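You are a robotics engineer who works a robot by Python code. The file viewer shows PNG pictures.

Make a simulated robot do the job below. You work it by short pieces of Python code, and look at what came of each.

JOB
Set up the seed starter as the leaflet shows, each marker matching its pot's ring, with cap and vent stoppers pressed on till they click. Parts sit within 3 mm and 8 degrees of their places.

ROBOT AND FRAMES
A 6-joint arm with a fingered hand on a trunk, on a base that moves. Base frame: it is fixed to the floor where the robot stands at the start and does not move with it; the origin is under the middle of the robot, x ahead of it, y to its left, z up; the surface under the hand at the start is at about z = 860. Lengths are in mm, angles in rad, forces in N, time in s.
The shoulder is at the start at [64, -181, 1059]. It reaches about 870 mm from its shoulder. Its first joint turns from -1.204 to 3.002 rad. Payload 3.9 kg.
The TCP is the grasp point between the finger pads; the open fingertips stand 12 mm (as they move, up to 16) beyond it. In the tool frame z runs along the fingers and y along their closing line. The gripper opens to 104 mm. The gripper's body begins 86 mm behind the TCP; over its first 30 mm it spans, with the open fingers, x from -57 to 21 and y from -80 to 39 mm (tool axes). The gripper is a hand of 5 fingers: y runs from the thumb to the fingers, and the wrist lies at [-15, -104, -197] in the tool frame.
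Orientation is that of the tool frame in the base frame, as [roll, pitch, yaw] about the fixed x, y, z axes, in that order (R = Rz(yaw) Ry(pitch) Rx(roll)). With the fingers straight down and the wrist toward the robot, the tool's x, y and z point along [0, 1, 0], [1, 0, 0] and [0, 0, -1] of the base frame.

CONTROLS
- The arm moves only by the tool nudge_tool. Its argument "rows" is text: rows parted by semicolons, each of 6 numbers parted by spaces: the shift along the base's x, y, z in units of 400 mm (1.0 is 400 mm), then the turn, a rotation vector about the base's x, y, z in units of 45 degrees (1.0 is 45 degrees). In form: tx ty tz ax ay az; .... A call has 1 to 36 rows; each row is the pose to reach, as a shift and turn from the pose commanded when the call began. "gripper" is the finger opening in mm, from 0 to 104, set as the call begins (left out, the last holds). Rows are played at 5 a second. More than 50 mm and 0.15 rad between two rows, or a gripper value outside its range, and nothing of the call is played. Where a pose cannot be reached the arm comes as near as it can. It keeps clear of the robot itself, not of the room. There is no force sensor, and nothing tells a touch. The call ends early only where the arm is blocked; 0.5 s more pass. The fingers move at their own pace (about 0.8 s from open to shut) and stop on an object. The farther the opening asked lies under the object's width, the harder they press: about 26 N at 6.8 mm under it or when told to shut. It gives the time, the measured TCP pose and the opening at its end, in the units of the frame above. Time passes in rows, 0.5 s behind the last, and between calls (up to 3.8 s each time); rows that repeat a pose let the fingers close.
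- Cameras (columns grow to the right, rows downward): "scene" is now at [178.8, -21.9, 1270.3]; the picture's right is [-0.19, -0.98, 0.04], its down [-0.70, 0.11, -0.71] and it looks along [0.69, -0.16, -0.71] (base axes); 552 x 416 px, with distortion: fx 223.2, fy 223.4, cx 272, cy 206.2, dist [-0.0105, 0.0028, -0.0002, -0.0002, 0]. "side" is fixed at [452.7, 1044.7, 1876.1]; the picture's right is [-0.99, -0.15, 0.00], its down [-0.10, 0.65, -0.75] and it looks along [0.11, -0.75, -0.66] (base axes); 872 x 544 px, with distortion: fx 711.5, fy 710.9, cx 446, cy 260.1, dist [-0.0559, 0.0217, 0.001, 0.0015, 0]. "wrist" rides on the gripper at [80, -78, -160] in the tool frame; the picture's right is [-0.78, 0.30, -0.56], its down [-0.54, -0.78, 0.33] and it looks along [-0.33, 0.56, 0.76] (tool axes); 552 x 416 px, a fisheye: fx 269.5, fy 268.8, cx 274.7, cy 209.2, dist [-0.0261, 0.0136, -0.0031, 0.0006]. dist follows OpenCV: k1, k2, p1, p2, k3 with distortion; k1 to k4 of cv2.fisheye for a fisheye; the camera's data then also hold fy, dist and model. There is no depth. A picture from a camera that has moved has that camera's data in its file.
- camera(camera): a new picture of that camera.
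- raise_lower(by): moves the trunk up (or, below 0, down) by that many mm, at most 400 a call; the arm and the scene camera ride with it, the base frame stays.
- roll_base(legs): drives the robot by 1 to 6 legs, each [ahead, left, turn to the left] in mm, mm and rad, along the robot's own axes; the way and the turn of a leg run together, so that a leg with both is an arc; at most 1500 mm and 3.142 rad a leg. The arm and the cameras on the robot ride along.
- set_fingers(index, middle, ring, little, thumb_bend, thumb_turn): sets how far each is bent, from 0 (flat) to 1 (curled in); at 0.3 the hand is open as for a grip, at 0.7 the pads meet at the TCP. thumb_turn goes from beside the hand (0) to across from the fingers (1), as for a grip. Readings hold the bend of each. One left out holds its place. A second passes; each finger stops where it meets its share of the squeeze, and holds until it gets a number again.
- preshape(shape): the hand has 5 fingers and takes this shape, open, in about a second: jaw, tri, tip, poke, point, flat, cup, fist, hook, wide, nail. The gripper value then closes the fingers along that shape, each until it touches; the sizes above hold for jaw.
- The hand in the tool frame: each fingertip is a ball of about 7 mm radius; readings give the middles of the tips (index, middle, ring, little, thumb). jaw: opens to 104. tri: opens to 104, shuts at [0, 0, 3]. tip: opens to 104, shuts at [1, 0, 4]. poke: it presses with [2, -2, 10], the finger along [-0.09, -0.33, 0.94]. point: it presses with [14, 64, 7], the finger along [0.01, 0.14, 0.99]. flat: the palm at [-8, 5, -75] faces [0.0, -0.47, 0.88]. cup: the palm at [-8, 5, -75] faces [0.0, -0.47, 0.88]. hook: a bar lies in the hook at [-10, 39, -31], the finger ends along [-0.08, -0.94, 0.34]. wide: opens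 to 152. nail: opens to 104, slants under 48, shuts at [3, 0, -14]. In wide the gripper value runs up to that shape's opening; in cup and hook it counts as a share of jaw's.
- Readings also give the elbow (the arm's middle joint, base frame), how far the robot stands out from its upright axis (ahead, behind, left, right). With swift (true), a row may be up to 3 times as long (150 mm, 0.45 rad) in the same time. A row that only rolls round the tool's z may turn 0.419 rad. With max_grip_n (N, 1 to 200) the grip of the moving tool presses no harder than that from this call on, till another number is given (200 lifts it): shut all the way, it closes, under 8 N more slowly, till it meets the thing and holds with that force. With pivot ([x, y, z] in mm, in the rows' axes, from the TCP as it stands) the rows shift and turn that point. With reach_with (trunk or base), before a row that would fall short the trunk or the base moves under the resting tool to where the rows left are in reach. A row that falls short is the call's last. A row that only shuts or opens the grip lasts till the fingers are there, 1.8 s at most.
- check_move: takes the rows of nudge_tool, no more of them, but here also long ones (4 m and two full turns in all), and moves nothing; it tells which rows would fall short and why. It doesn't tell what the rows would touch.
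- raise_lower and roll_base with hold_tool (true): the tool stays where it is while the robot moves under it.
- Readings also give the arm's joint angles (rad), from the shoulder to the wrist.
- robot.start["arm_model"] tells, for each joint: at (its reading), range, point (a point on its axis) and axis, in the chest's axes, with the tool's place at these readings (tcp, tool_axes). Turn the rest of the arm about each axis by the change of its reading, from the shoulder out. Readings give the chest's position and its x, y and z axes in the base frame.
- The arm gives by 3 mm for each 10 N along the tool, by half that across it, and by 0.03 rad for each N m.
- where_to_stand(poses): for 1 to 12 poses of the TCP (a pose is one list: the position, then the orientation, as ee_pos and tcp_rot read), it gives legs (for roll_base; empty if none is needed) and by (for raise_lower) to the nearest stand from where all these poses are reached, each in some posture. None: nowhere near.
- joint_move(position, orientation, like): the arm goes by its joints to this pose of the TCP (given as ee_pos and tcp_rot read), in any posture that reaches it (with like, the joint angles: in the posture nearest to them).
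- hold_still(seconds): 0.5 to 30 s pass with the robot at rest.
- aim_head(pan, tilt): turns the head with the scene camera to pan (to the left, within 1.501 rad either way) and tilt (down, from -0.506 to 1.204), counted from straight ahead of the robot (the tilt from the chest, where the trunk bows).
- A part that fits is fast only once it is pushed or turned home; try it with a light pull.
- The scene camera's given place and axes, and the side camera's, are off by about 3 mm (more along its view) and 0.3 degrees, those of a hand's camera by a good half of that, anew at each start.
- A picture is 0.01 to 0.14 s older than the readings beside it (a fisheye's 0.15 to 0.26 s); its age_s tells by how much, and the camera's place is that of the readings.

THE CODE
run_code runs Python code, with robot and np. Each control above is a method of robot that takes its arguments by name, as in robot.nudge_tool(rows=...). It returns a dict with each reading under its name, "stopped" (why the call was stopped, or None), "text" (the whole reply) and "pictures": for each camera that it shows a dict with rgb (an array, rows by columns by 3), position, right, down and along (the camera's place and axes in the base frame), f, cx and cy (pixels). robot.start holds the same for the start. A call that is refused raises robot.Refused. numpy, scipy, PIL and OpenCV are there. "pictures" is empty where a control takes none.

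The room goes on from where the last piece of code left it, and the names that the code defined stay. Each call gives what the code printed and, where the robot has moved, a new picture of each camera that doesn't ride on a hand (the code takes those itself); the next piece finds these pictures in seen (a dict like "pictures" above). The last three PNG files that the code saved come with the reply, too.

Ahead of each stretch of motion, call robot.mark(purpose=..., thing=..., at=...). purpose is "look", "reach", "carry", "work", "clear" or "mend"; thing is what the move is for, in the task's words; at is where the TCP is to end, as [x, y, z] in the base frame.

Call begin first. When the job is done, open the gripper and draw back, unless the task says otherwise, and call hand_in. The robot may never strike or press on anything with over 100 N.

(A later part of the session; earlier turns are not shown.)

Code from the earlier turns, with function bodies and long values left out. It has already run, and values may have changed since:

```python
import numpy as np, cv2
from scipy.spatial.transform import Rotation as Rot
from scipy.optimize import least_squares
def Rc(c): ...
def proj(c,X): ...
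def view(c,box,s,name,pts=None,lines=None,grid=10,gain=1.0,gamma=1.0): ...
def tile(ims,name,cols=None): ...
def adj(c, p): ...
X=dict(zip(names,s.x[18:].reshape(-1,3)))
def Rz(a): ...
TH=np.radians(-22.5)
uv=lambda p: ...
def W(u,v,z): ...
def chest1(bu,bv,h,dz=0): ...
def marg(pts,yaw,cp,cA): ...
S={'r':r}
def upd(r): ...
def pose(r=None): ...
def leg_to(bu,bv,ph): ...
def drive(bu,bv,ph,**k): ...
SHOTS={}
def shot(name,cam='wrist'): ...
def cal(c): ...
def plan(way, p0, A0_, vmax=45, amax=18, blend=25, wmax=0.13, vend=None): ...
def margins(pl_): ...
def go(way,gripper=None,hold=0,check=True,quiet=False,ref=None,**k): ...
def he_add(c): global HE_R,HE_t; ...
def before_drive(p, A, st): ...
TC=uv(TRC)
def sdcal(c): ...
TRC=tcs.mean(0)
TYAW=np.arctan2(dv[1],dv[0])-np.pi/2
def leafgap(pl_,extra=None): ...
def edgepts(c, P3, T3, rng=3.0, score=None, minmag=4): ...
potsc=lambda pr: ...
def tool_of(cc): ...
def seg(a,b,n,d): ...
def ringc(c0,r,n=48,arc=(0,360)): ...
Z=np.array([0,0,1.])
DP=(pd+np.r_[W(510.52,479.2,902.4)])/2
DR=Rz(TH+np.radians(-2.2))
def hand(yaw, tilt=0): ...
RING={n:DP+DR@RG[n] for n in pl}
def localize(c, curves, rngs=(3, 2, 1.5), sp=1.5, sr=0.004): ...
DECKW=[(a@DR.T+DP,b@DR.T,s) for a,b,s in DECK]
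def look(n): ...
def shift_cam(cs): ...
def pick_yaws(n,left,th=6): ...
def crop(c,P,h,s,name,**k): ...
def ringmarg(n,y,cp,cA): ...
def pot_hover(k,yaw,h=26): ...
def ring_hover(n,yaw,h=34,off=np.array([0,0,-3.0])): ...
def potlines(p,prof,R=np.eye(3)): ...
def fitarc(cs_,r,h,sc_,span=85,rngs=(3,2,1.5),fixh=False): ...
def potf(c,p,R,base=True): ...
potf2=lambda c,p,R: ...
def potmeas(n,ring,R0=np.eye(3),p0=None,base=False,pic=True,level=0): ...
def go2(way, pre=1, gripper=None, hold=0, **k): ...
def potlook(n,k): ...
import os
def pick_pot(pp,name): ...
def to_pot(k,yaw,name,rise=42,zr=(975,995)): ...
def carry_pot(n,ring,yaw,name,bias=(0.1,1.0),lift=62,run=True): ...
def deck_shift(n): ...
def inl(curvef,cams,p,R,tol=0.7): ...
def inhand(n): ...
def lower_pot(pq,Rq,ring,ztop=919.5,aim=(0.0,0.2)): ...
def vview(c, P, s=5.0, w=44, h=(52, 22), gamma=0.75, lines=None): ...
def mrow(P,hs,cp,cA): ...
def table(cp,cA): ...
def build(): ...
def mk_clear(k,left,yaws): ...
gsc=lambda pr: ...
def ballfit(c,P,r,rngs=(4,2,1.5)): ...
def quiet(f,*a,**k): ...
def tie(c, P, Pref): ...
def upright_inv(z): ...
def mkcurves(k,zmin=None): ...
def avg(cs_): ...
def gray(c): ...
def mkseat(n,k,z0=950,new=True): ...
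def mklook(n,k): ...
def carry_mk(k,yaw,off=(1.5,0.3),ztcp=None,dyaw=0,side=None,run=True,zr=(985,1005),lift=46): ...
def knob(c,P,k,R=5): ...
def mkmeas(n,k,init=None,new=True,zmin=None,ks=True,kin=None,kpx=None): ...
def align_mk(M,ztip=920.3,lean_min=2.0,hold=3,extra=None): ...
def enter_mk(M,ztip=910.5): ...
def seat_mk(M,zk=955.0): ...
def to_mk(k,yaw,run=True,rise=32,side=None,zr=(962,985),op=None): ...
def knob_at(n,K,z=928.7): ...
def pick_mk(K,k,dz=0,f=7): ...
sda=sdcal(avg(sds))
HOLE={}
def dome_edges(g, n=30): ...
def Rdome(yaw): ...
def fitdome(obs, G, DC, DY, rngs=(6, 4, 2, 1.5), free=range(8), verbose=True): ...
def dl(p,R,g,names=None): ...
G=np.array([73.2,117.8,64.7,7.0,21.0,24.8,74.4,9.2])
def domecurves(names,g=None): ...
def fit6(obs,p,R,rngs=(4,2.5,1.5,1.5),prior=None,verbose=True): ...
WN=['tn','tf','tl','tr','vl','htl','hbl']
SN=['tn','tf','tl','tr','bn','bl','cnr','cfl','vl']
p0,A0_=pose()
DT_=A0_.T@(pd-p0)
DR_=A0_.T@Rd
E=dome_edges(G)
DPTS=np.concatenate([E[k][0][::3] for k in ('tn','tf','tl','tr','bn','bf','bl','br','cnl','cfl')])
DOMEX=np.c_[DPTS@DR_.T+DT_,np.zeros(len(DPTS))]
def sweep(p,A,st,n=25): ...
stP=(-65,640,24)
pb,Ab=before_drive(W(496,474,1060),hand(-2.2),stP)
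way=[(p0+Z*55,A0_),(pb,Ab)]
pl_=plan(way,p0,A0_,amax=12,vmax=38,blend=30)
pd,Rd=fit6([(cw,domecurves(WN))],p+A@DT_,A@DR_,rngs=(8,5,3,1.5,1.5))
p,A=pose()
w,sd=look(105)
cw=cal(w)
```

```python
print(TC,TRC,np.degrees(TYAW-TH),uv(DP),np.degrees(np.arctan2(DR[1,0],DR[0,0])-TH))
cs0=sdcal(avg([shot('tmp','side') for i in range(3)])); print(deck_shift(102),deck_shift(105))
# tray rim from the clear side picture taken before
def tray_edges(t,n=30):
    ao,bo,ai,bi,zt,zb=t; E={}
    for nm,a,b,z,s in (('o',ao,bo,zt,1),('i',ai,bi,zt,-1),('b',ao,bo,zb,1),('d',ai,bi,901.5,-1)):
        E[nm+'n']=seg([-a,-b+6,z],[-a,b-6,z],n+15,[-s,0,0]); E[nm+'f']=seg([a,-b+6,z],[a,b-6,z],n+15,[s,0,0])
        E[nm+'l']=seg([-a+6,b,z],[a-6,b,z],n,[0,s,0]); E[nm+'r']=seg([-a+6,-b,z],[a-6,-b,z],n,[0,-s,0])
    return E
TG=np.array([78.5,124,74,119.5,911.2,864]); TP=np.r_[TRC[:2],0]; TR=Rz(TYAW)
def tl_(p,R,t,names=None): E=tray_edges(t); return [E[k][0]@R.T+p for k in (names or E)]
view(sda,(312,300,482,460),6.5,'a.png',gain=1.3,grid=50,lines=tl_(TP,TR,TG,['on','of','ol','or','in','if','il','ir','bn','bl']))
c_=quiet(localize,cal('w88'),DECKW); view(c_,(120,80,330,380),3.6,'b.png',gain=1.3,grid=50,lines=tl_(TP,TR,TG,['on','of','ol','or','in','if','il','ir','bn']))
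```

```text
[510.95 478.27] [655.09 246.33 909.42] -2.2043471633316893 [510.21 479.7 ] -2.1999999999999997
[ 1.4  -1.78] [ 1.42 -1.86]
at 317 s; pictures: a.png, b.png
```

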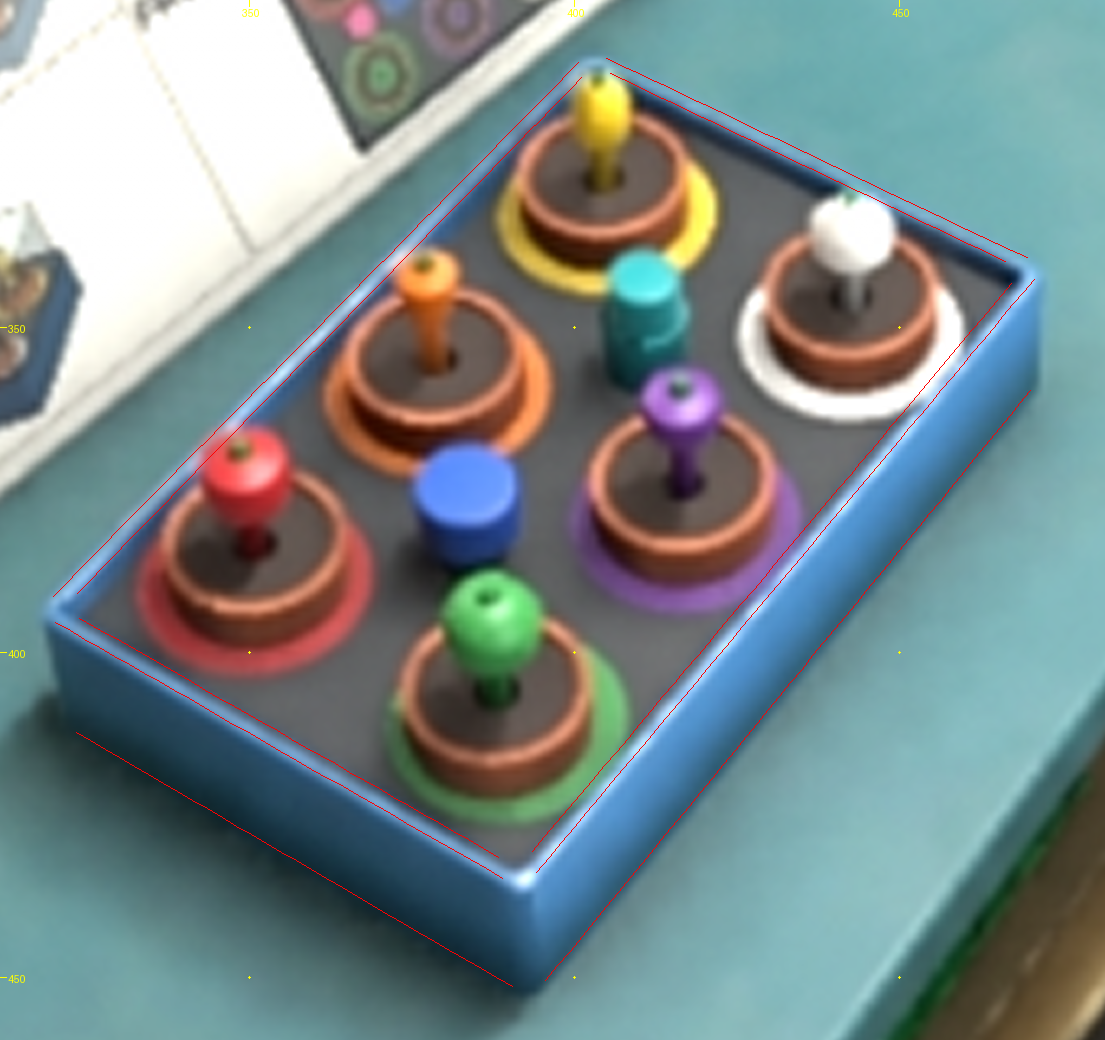

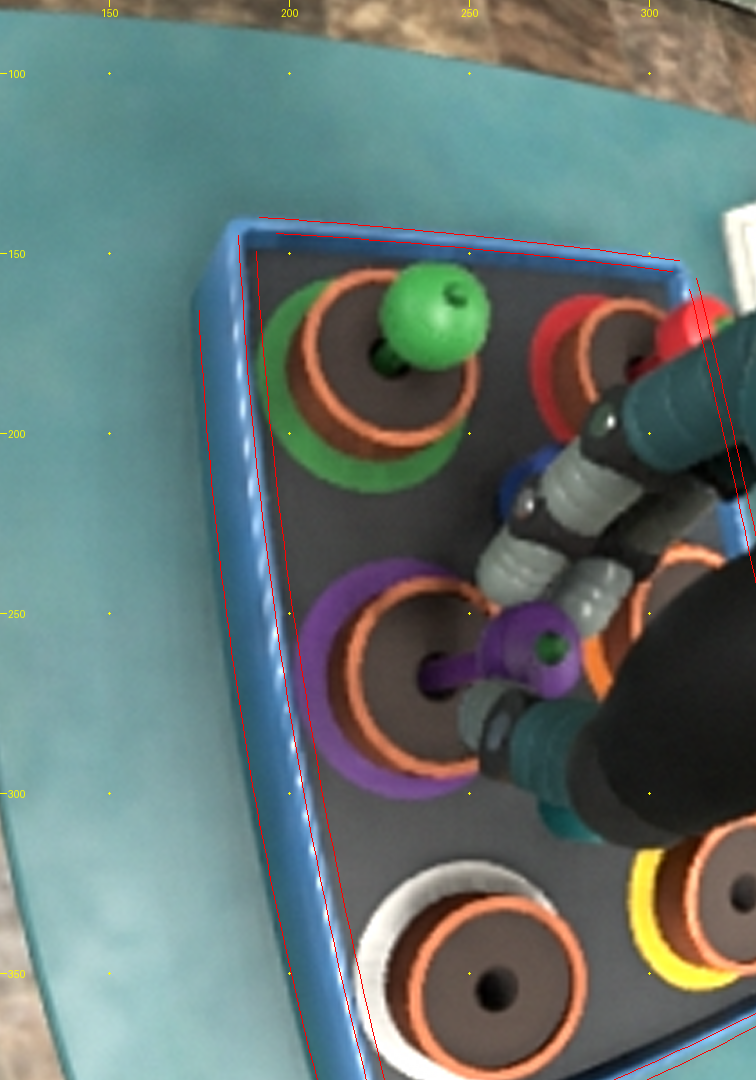

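```python
blue=lambda pr:(pr[...,2]-0.5*pr[...,0]-0.5*pr[...,1])
blue2=lambda pr:(pr[...,2]-pr[...,1])
NS=[77,78,79,80,82,83,84,86,87,88,91,92,93,96,97,99,100,101]
CW={n:quiet(localize,cal('w%d'%n),DECKW) for n in NS}
def tray_vis(c,p,R,t):
    q=R.T@(c['position']-p); ao,bo,ai,bi=t[:4]; N=[]
    for s_,v_,lim in (('n',-q[0],ai),('f',q[0],ai),('l',q[1],bi),('r',-q[1],bi)):
        if v_>lim+5: N+=[('i'+s_,blue),('b'+s_,blue2)]
        elif v_<lim-25: N+=[('o'+s_,blue2)]
    return N
def fittray(cams,t,p,yaw,rngs=(4,2.5,1.5),free=(0,1,2,3,4)):
    free=list(free); x=np.r_[p[:2],yaw,t[free]]
    def un(x): g=t.copy(); g[free]=x[3:]; return np.r_[x[:2],0],Rdome(x[2]),g
    for rng in rngs:
        p,R,g=un(x); E=tray_edges(g); data=[]
        for c in cams:
            for nm,sc_ in tray_vis(c,p,R,g):
                Pm,Dm=E[nm]; e,ok,nn=edgepts(c,Pm@R.T+p,Dm@R.T,rng,sc_,minmag=3)
                if ok.any(): data.append((c,nm,ok,e[ok],nn[ok]))
        def f(x):
            p,R,g=un(x); E=tray_edges(g); return np.concatenate([((proj(c,E[nm][0][ok]@R.T+p)-e)*nn).sum(1) for c,nm,ok,e,nn in data]+[np.tile((g[0]-g[2])-(g[1]-g[3]),200)])
        s=least_squares(f,x,loss='cauchy',f_scale=max(.35,rng/4)); x=s.x
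    p,R,g=un(x); E=tray_edges(g); st_={}
    for c,nm,ok,e,nn in data: st_.setdefault(nm,[]).append(((proj(c,E[nm][0][ok]@R.T+p)-e)*nn).sum(1))
    print('centre',uv(p),'yaw',round(x[2],2),g,{k:(len(np.concatenate(v)),round(float(np.median(np.concatenate(v))),2),round(float((abs(np.concatenate(v))<.5).mean()),2)) for k,v in st_.items()}); return p,x[2],g
TP2,TY2,TG2=fittray(list(CW.values()),TG,W(509,478.8,0),-2.2)
csd=shift_cam(sda); _=fittray([csd],TG2,TP2,TY2,rngs=(2,1.5),free=())
L=lambda N:tl_(TP2,Rdome(TY2),TG2,N)
view(CW[88],(150,120,350,416),3.6,'a.png',gain=1.3,grid=50,lines=L(['on','of','ol','or','in','if','il','ir','bn','dl','dr','df']))
view(CW[101],(100,80,340,380),3.6,'b.png',gain=1.3,grid=50,lines=L(['on','of','ol','or','in','if','il','ir','bn','dl','dr','df']))
```

```text
centre [512.53 479.64] yaw -1.88 [ 76.92 124.48  77.75 125.31 908.9  864.  ] {'in': (349, -0.01, 0.9), 'bn': (276, -0.07, 0.45), 'of': (454, -0.03, 0.81), 'ol': (454, 0.01, 0.94), 'or': (258, 0.01, 1.0)}
centre [512.6 478.7] yaw -2.29 [ 76.92 124.48  77.75 125.31 908.9  864.  ] {'in': (44, 0.21, 0.82), 'bn': (21, 0.03, 0.48), 'of': (44, -0.19, 0.84), 'bl': (7, -0.75, 0.29), 'or': (30, -0.06, 0.87)}
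at 317 s; pictures: a.png, b.png
```

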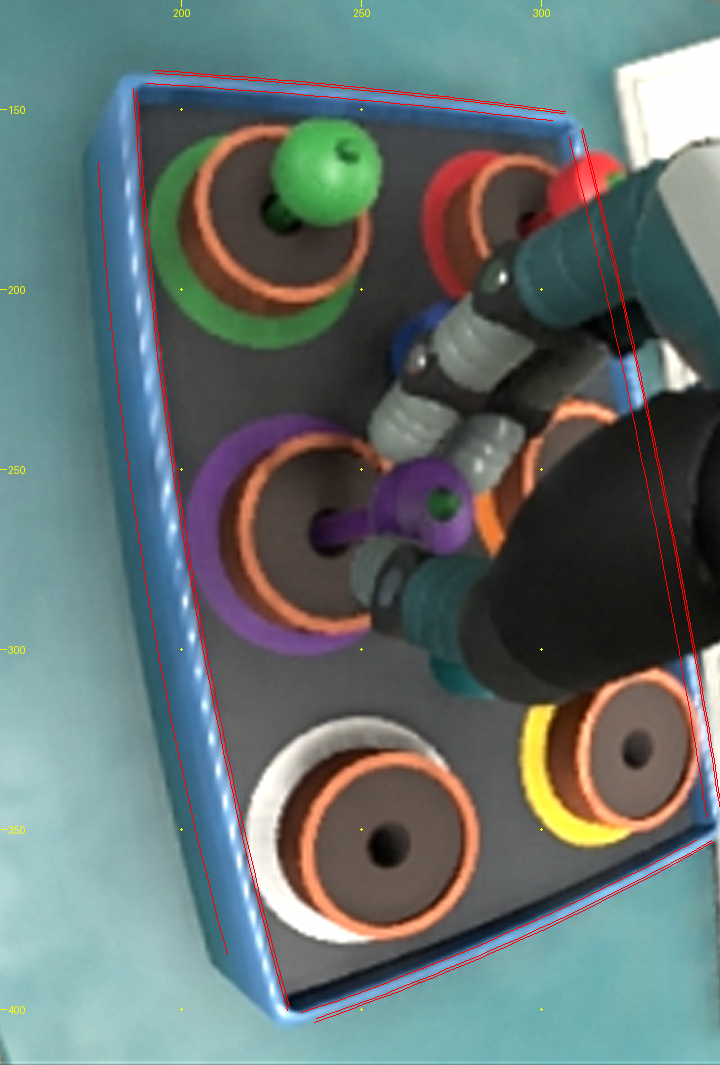

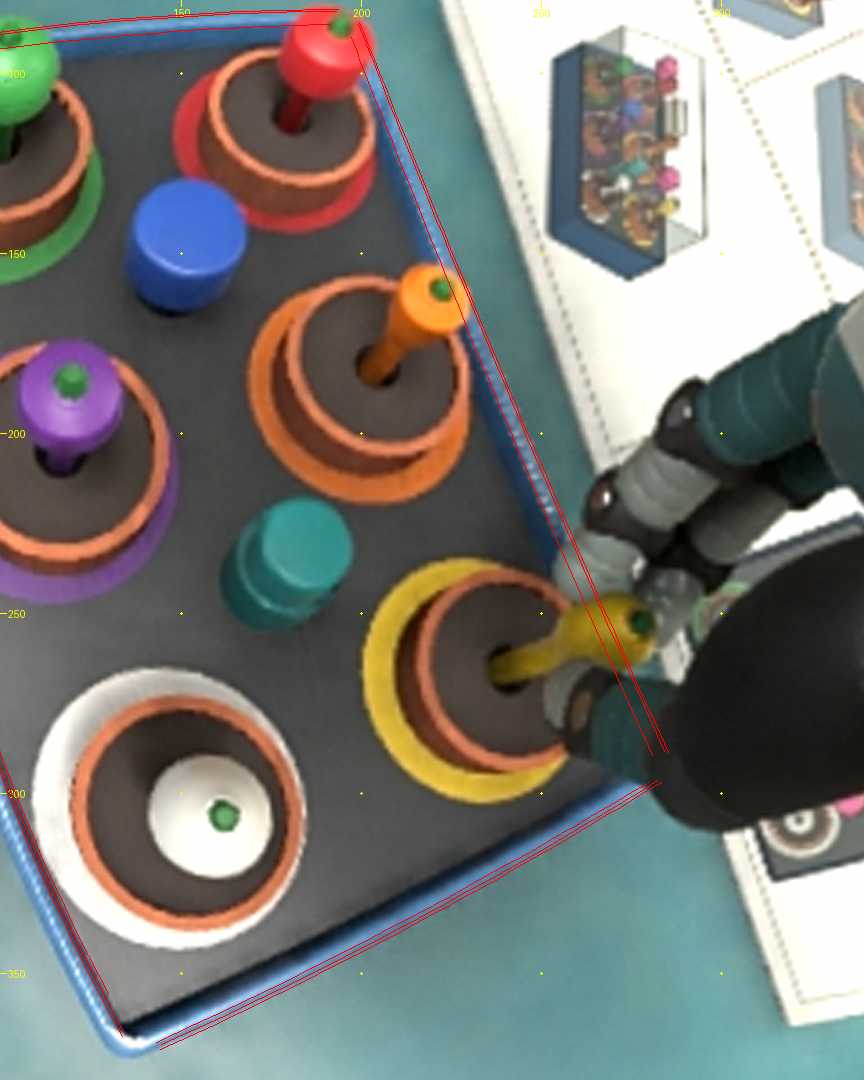

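```python
TG=np.array([79.2,124.5,75.3,120.5,909.5,864]); TPd=W(510.2,479.6,0); TYd=-2.0
POTW=[ringc(HOLE[k]*0+np.r_[RING[k][:2],918.3]+W(*o,0),24.3,40)+(potsc,) for k,o in (('green',(1,1.06)),('red',(.5,-1.3)),('purple',(.78,-1.15)),('orange',(-.05,-.2)),('white',(.35,-1.4)),('yellow',(.9,-.3)))]
POTW+=[(c[0]-c[1]*3.1,c[1],lambda pr:-potsc(pr)) for c in POTW]
def domemeas(n,new=True,init=None,WN_=None,SN_=None,rngs=(5,3,2,1.5,1.5),pics=True):
    if new: w=shot('w%d'%n); he_add(w); sd=avg([shot('sd%d'%n,'side')]+[shot('tmp','side') for i in range(2)]); SHOTS['sd%d'%n]=sd
    w=SHOTS['w%d'%n]; cs=sdcal(SHOTS['sd%d'%n]); cs['position']=csd['position']
    cw=localize(cal(w),DECKW+POTW,rngs=(4,2.5,1.5)); pv,Av=tool_of(cw); t,Rr=init or (DT_,DR_)
    pd,Rd=fit6([(cw,domecurves(WN_ or WN)),(cs,domecurves(SN_ or SN))],pv+Av@t,Av@Rr,rngs=rngs)
    print('off tray',uv(pd-TPd),'in tool',Av.T@(pd-pv),np.degrees(Rot.from_matrix(Av.T@Rd@DR_.T).as_rotvec()))
    a,b=G[:2]; Rt=Rdome(TYd); print('corners (gap u, gap v, z):',{nm:(lambda q:(round(TG[2]-abs(q[0]),1),round(TG[3]-abs(q[1]),1),round(q[2],1)))(Rt.T@(pd+Rd@[sx*a,sy*b,0]-TPd)) for nm,sx,sy in (('nl',-1,1),('fl',1,1),('nr',-1,-1),('fr',1,-1))})
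    if pics:
        view(cw,(30,90,380,416),3.3,'a.png',grid=50,gain=1.2,lines=dl(pd,Rd,G,['tn','tf','tl','tr','bl','bf','br','vl','vr','htl','hbl','htn'])); view(cs,(300,260,490,460),5,'b.png',gain=1.3,grid=50,lines=dl(pd,Rd,G,['tn','tf','tl','tr','bl','bn','vl','vr','cnl','cnr','cfl']))
    return dict(p=pd,R=Rd,pv=pv,Av=Av,cw=cw,cs=cs,init=(Av.T@(pd-pv),Av.T@Rd))
WN=['tn','tf','tl','tr','vl','htl','hbl','htn']; SN=['tn','tl','tf','bn','bl','cnr','vl','vr']
D=domemeas(105,new=False)
```

```text
localize shift [-5.28 -1.22  0.04] mrad [13.63 -6.38  2.74] inl 388 / 552
uv [491.68 480.11] z 979.2 lean (u,v) [-2.45  1.5 ] yaw -3.42 inl 227 / 338
off tray [-18.52   0.51] in tool [-2.19  1.23 83.59] [-1.89 -1.68  1.93]
corners (gap u, gap v, z): {'nl': (np.float64(-13.3), np.float64(1.1), np.float64(973.2)), 'fl': (np.float64(17.7), np.float64(4.7), np.float64(979.7)), 'nr': (np.float64(-19.4), np.float64(4.4), np.float64(978.8)), 'fr': (np.float64(23.8), np.float64(0.8), np.float64(985.2))}
at 317 s; pictures: a.png, b.png
```

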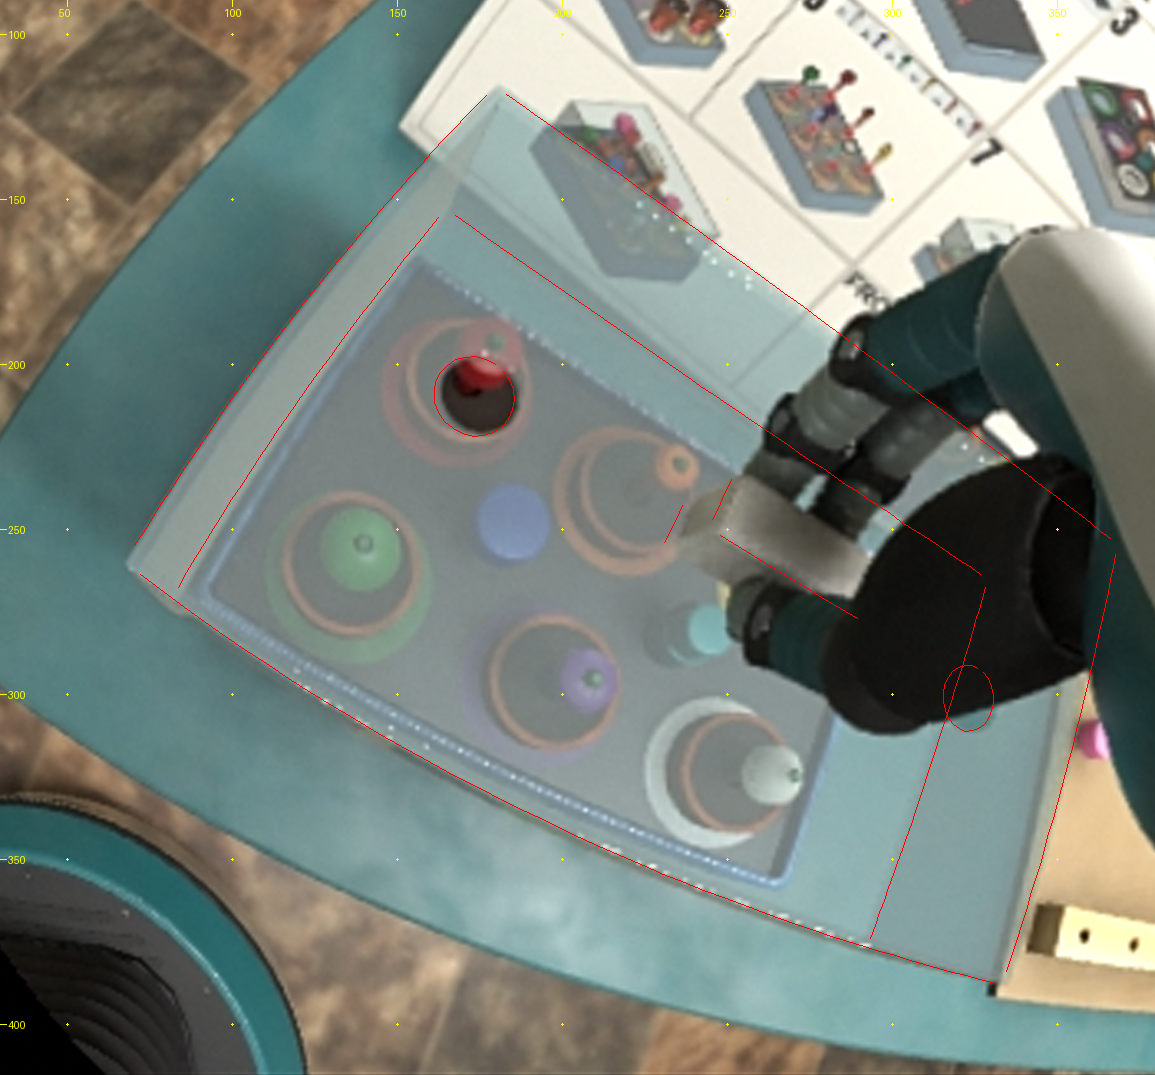

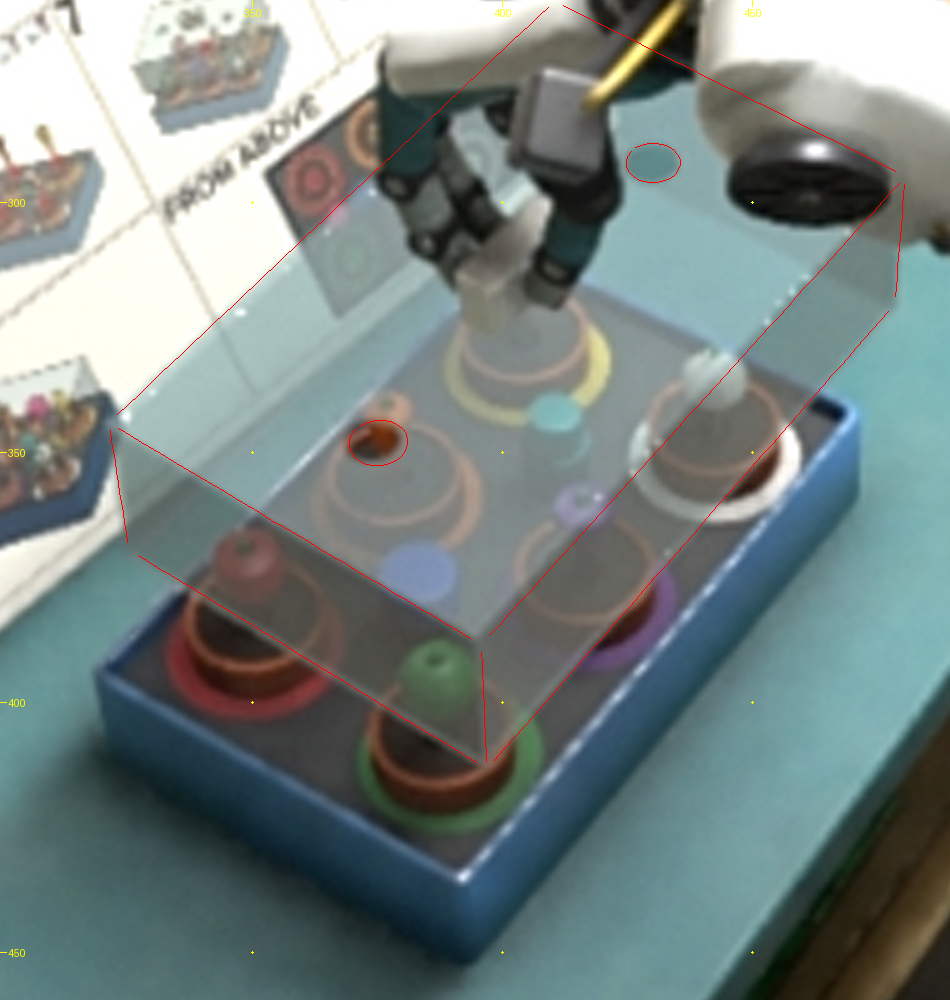

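```python
def jointfit(c0,cs,pd,Rd,WN_,SN_,rngs=(4,2.5,1.5,1.5),v0=None,sp=2.0,sr=0.005,wcur=None):
    v=np.zeros(6) if v0 is None else v0; sg=np.r_[[sp]*3,[sr]*3]; wcur=wcur or (DECKW+POTW)
    for rng in rngs:
        c=adj(c0,v); Wd=[]; Dd=[]
        for Pm,Dm,sc_ in wcur:
            e,ok,nn=edgepts(c,Pm,Dm,rng,sc_,minmag=2.5)
            if ok.any(): Wd.append((Pm[ok],e[ok],nn[ok]))
        Pw,ew,nw=[np.concatenate(x) for x in zip(*Wd)]
        for cam,names,k in ((c,WN_,1),(cs,SN_,.6)):
            Q=[]
            for Pm,Dm,sc_ in domecurves(names):
                e,ok,nn=edgepts(cam,Pm@Rd.T+pd,Dm@Rd.T,rng*k+.2,sc_,minmag=2.5)
                if ok.any(): Q.append((Pm[ok],e[ok],nn[ok]))
            Dd.append([np.concatenate(x) for x in zip(*Q)])
        def f(x):
            c=adj(c0,x[:6]*sg); R2=Rot.from_rotvec(x[9:]/100).as_matrix()@Rd; p2=pd+x[6:9]
            return np.r_[((proj(c,Pw)-ew)*nw).sum(1),((proj(c,Dd[0][0]@R2.T+p2)-Dd[0][1])*Dd[0][2]).sum(1),((proj(cs,Dd[1][0]@R2.T+p2)-Dd[1][1])*Dd[1][2]).sum(1),np.tile(x[:6]*.2,4)]
        s=least_squares(f,np.r_[v/sg,np.zeros(6)],loss='cauchy',f_scale=max(.4,rng/4)); v=s.x[:6]*sg; pd=pd+s.x[6:9]; Rd=Rot.from_rotvec(s.x[9:]/100).as_matrix()@Rd
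    n1,n2=len(Pw),len(Dd[0][0]); i_=abs(s.fun)<.5; c=adj(c0,v)
    print('cam shift',uv(c['position']-c0['position']).round(1),round((c['position']-c0['position'])[2],1),'mrad',(v[3:]*1000).round(1),'inl deck %d/%d wrist %d/%d side %d/%d'%(i_[:n1].sum(),n1,i_[n1:n1+n2].sum(),n2,i_[n1+n2:-24].sum(),len(i_)-24-n1-n2))
    return c,pd,Rd,v
def domemeas(n,new=True,init=None,WN_=None,SN_=None,rngs=(5,3,2,1.5,1.5),pics=True,v0=None):
    if new: w=shot('w%d'%n); he_add(w); sd=avg([shot('sd%d'%n,'side')]+[shot('tmp','side') for i in range(2)]); SHOTS['sd%d'%n]=sd
    w=SHOTS['w%d'%n]; cs=sdcal(SHOTS['sd%d'%n]); cs['position']=csd['position']
    c0=cal(w); pv,Av=tool_of(c0 if v0 is None else adj(c0,v0)); t,Rr=init or (DT_,DR_)
    cw,pd,Rd,v=jointfit(c0,cs,pv+Av@t,Av@Rr,WN_ or WN,SN_ or SN,rngs=rngs,v0=v0); pv,Av=tool_of(cw)
    print('off tray',uv(pd-TPd),'z',round(pd[2],1),'lean',np.degrees(uv(Rd[:,2])),'yaw',round(np.degrees(np.arctan2(Rd[1,0],Rd[0,0])-TH),2),'in tool',Av.T@(pd-pv),np.degrees(Rot.from_matrix(Av.T@Rd@DR_.T).as_rotvec()))
    a,b=G[:2]; Rt=Rdome(TYd); print('corners (gap u, gap v, z):',{nm:(lambda q:[round(float(x),1) for x in (TG[2]-abs(q[0]),TG[3]-abs(q[1]),q[2])])(Rt.T@(pd+Rd@[sx*a,sy*b,0]-TPd)) for nm,sx,sy in (('nl',-1,1),('fl',1,1),('nr',-1,-1),('fr',1,-1))})
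    if pics:
        view(cw,(30,90,380,416),3.3,'a.png',grid=50,gain=1.2,lines=dl(pd,Rd,G,['tn','tf','tl','tr','bl','bf','br','vl','vr','htl','hbl','htn'])+[c[0] for c in POTW[:6]]); view(cs,(300,260,490,460),5,'b.png',gain=1.3,grid=50,lines=dl(pd,Rd,G,['tn','tf','tl','tr','bl','bn','vl','vr','cnl','cnr','cfl']))
    return dict(p=pd,R=Rd,pv=pv,Av=Av,cw=cw,cs=cs,init=(Av.T@(pd-pv),Av.T@Rd),v=v)
D=domemeas(105,new=False,init=D['init'])
```

```text
cam shift [-1.7  0.7] -0.8 mrad [ 2.7 -0.1 -4.4] inl deck 384/580 wrist 102/167 side 157/217
off tray [-19.14   1.59] z 979.7 lean [-1.14  1.26] yaw -3.62 in tool [-1.97 -0.01 82.59] [-0.99 -0.8   1.97]
corners (gap u, gap v, z): {'nl': [-13.7, -0.2, 975.7], 'fl': [18.0, 3.9, 978.8], 'nr': [-20.4, 5.8, 980.6], 'fr': [24.7, 1.6, 983.7]}
at 317 s; pictures: a.png, b.png
```

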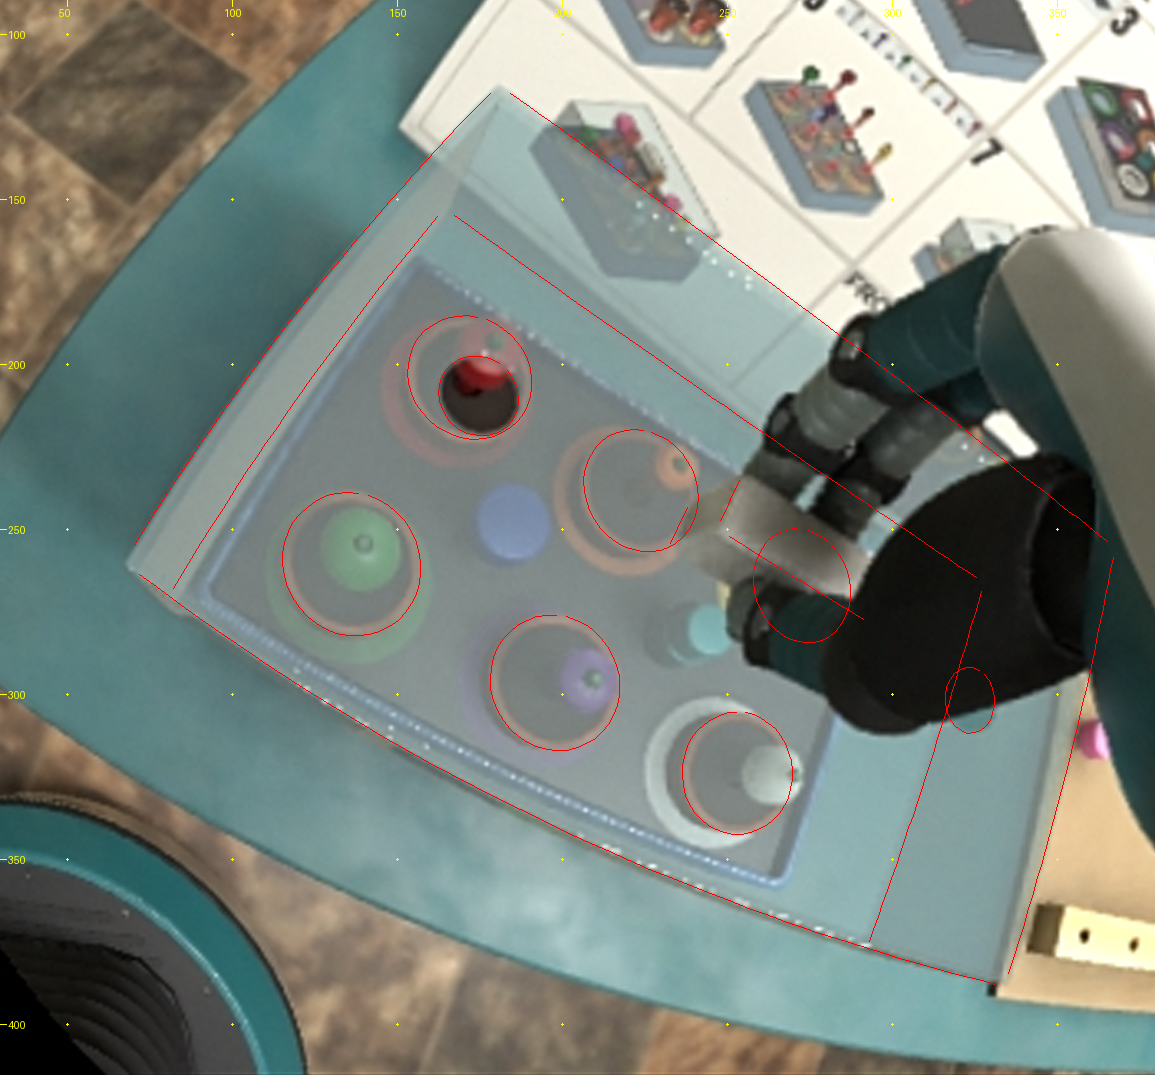

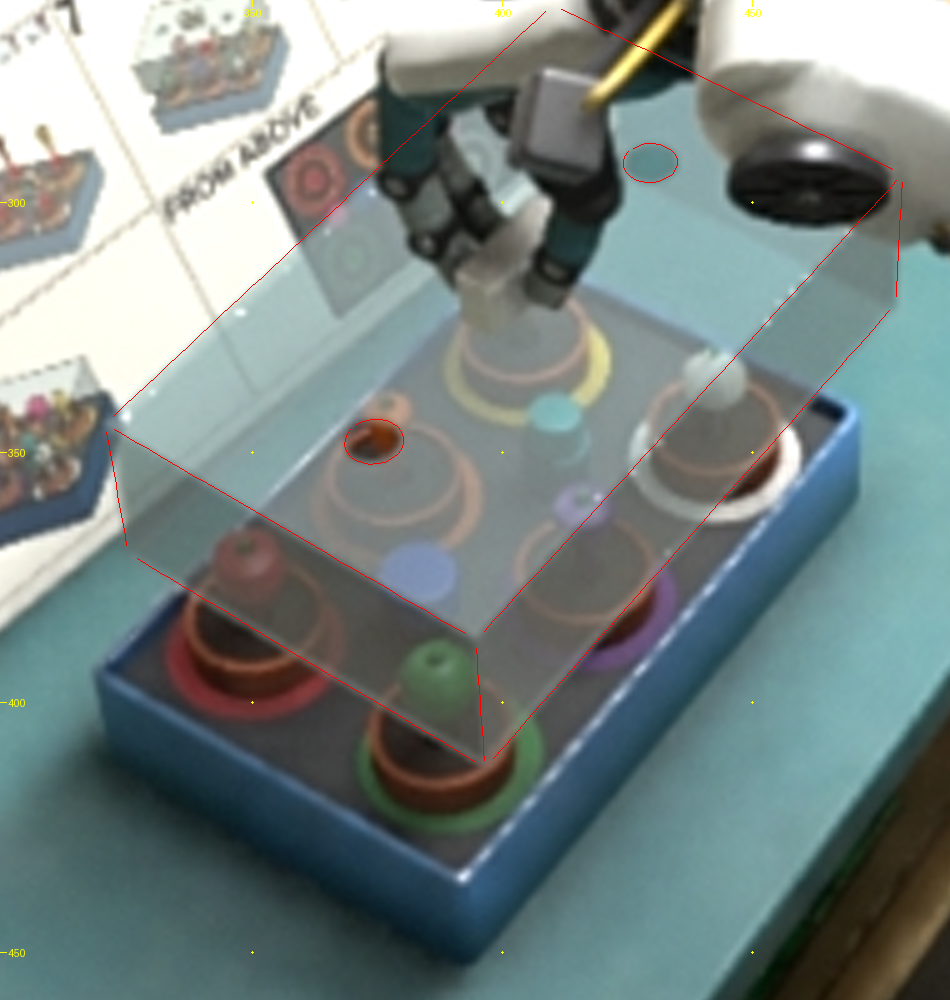

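```python
def dome_move(D,z,off=(0,0),yaw=None,mid=None,hold=3,R=None,p=None,vend=None):
    Rd=D['R'] if R is None else R; pd=D['p'] if p is None else p; Rg=Rdome(TYd if yaw is None else yaw); dR=Rg@Rd.T
    goal=TPd+W(off[0],off[1],0)+Z*z; sh=goal+dR@(D['pv']-pd)-D['pv']; p0,A0_=pose(); p1=p0+sh; A1=dR@A0_
    way=([(p1+Z*mid,A1)] if mid else [])+[(p1,A1)]; print('shift',uv(sh),round(sh[2],1),'rot deg',np.degrees(Rot.from_matrix(dR).as_rotvec()))
    return go(way,hold=hold,amax=9,vmax=20,blend=8,vend=vend)
Rm=Rot.from_rotvec(np.cross(Z,W(np.radians(-1.7),np.radians(1.35),0))).as_matrix()@Rdome(-3.5)
dome_move(D,924.5,mid=42,R=Rm,p=TPd+W(-18.9,1.1,979.5))
D=domemeas(106,init=D['init'],v0=D['v'])
```

```text
shift [21.33 -3.  ] -55.0 rot deg [1.88 1.08 1.5 ]
t 318.6 rows 9 tcp [ 657.8  248.  1005.7] err [-0.65  1.14 -1.13] rot err mrad [ 2.14 -1.18  0.95] grip 11.7 stopped None
cam shift [0.  0.4] 0.6 mrad [-4.6 -3.2 -8.2] inl deck 339/526 wrist 113/165 side 164/215
off tray [-0.58  2.11] z 925.1 lean [ 0.27 -0.24] yaw -2.01 in tool [-1.74  0.   82.09] [-1.8  -0.62  2.03]
corners (gap u, gap v, z): {'nl': [1.5, 0.6, 926.0], 'fl': [2.7, 0.6, 925.3], 'nr': [1.4, 4.8, 925.0], 'fr': [2.8, 4.8, 924.3]}
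at 319 s; pictures: scene, side, a.png, b.png
```

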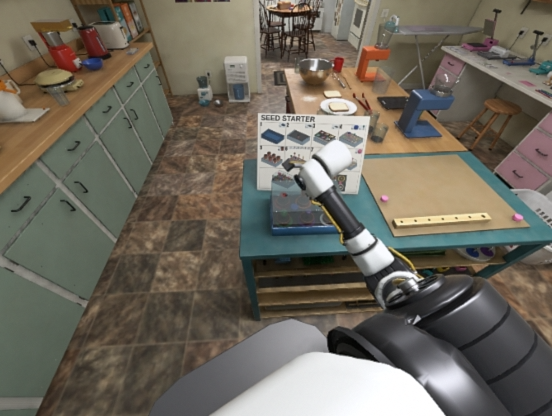

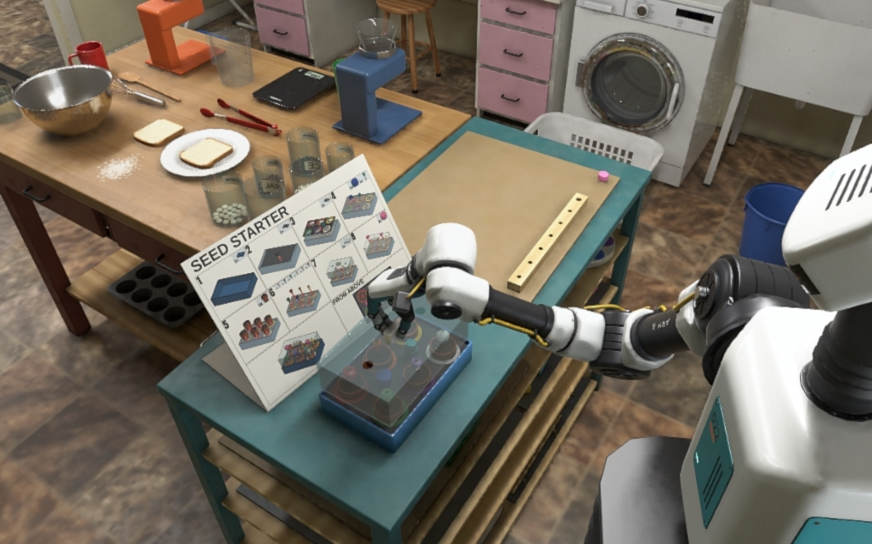

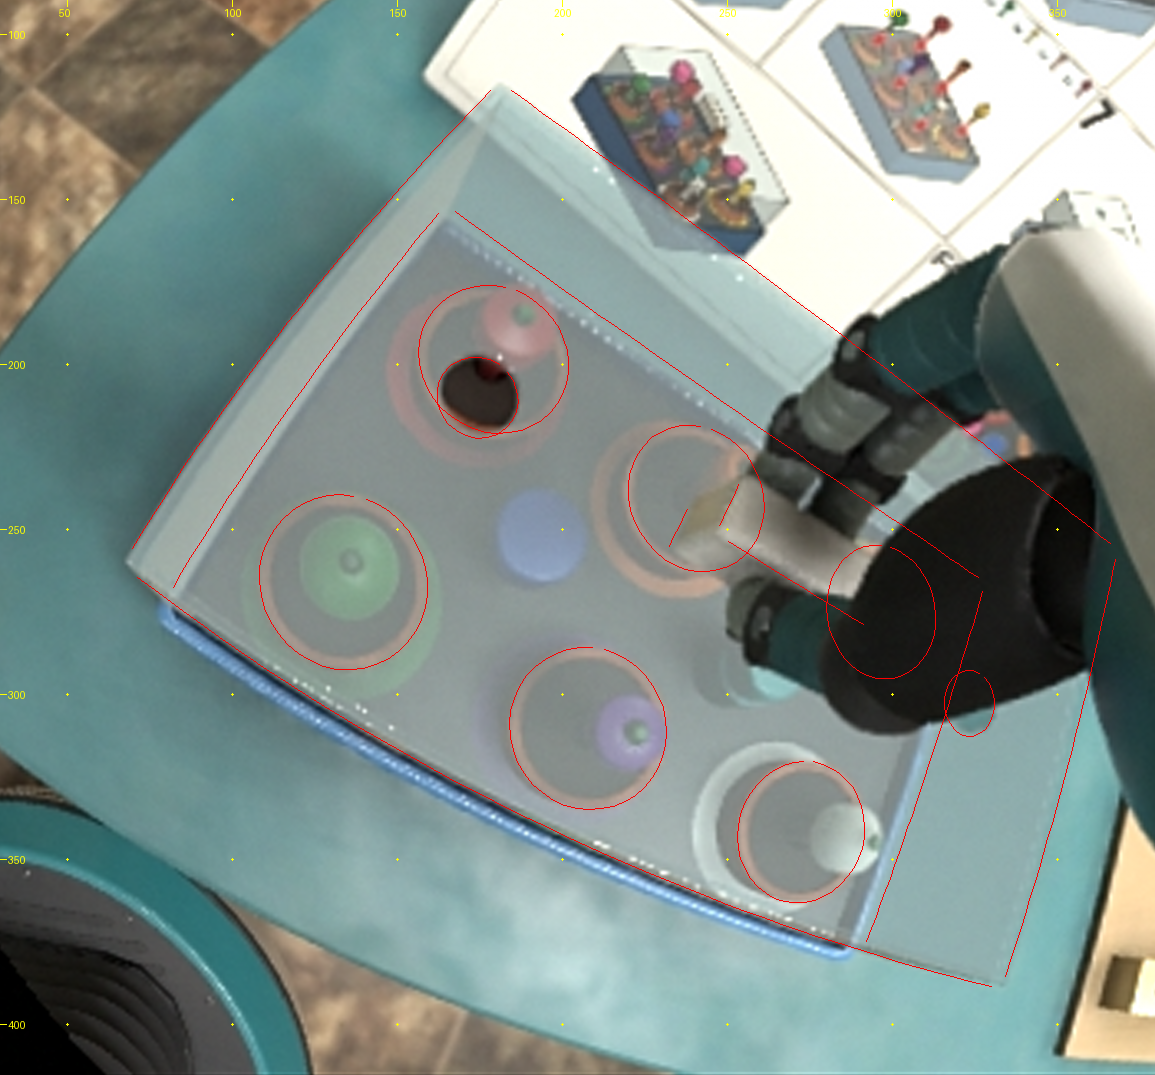

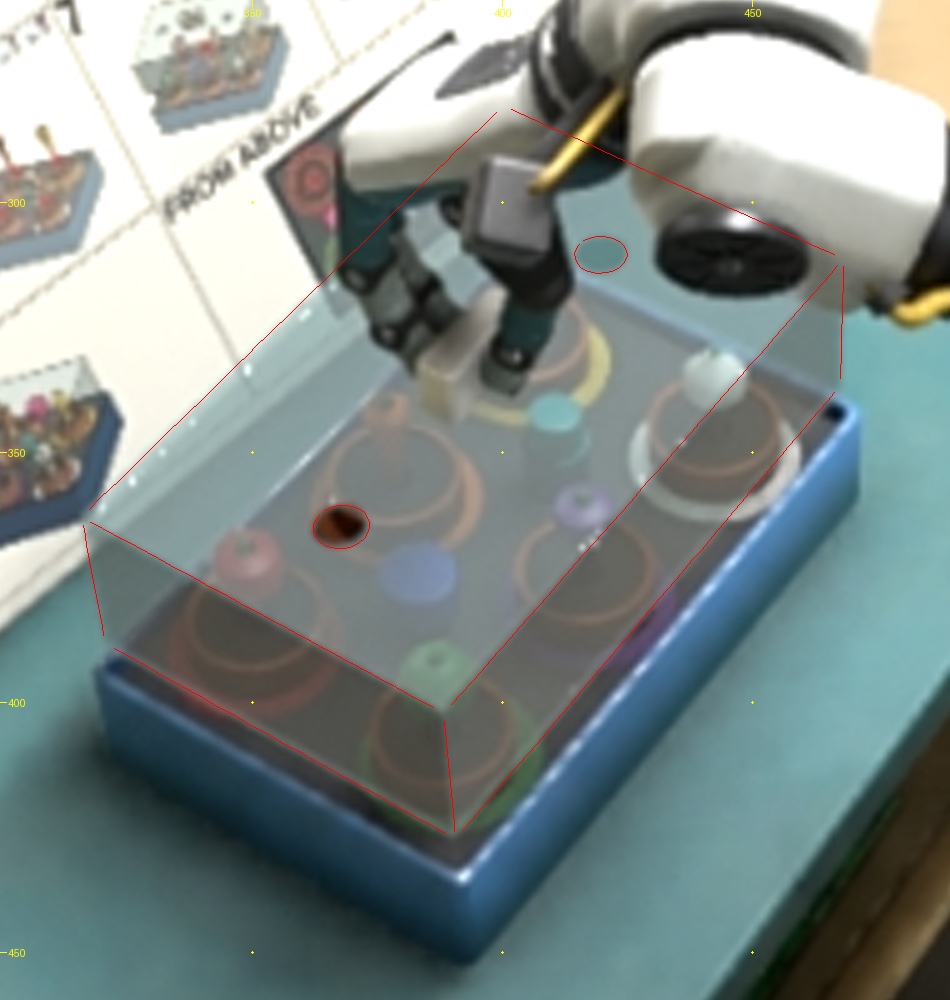

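```python
dome_move(D,914.0,off=(0,0.3),R=Rdome(-2.0))
D=domemeas(107,init=D['init'],v0=D['v'],pics=False)
def gaps(D,name='a.png',lines=True):
    cw,cs=D['cw'],D['cs']; Rt=Rdome(TYd); L=(dl(D['p'],D['R'],G,['bn','bf','bl','br'])+tl_(TPd,Rt,TG,['in','if','il','ir'])) if lines else None
    C=[TPd+Rt@[sx*74,sy*119,911] for sx,sy in ((-1,1),(1,1),(-1,-1))]
    tile([crop(cw,c,25,9,'t.png',grid=20,gain=1.2,lines=L) for c in C]+[crop(cs,c,12.5,18,'t.png',grid=20,gain=1.5,lines=L) for c in C],name,cols=3); os.remove('t.png')
gaps(D); gaps(D,'b.png',False)
```

```text
shift [ 0.58 -1.81] -11.1 rot deg [0. 0. 0.]
t 319.7 rows 5 tcp [657.1 246.5 996.8] err [-0.55  0.4   2.24] rot err mrad [0. 0. 0.] grip 11.6 stopped None
cam shift [-0.1  0.8] 0.4 mrad [ 4.  -2.7 -4.1] inl deck 345/513 wrist 100/164 side 172/212
off tray [0.23 0.9 ] z 913.3 lean [ 0.06 -0.98] yaw 0.22 in tool [-0.85  0.88 83.51] [-1.63  0.02 -0.18]
corners (gap u, gap v, z): {'nl': [-2.2, 4.7, 915.4], 'fl': [6.5, -0.9, 915.2], 'nr': [6.9, 0.9, 911.3], 'fr': [-2.6, 6.6, 911.2]}
at 320 s; pictures: scene, side, a.png, b.png
```

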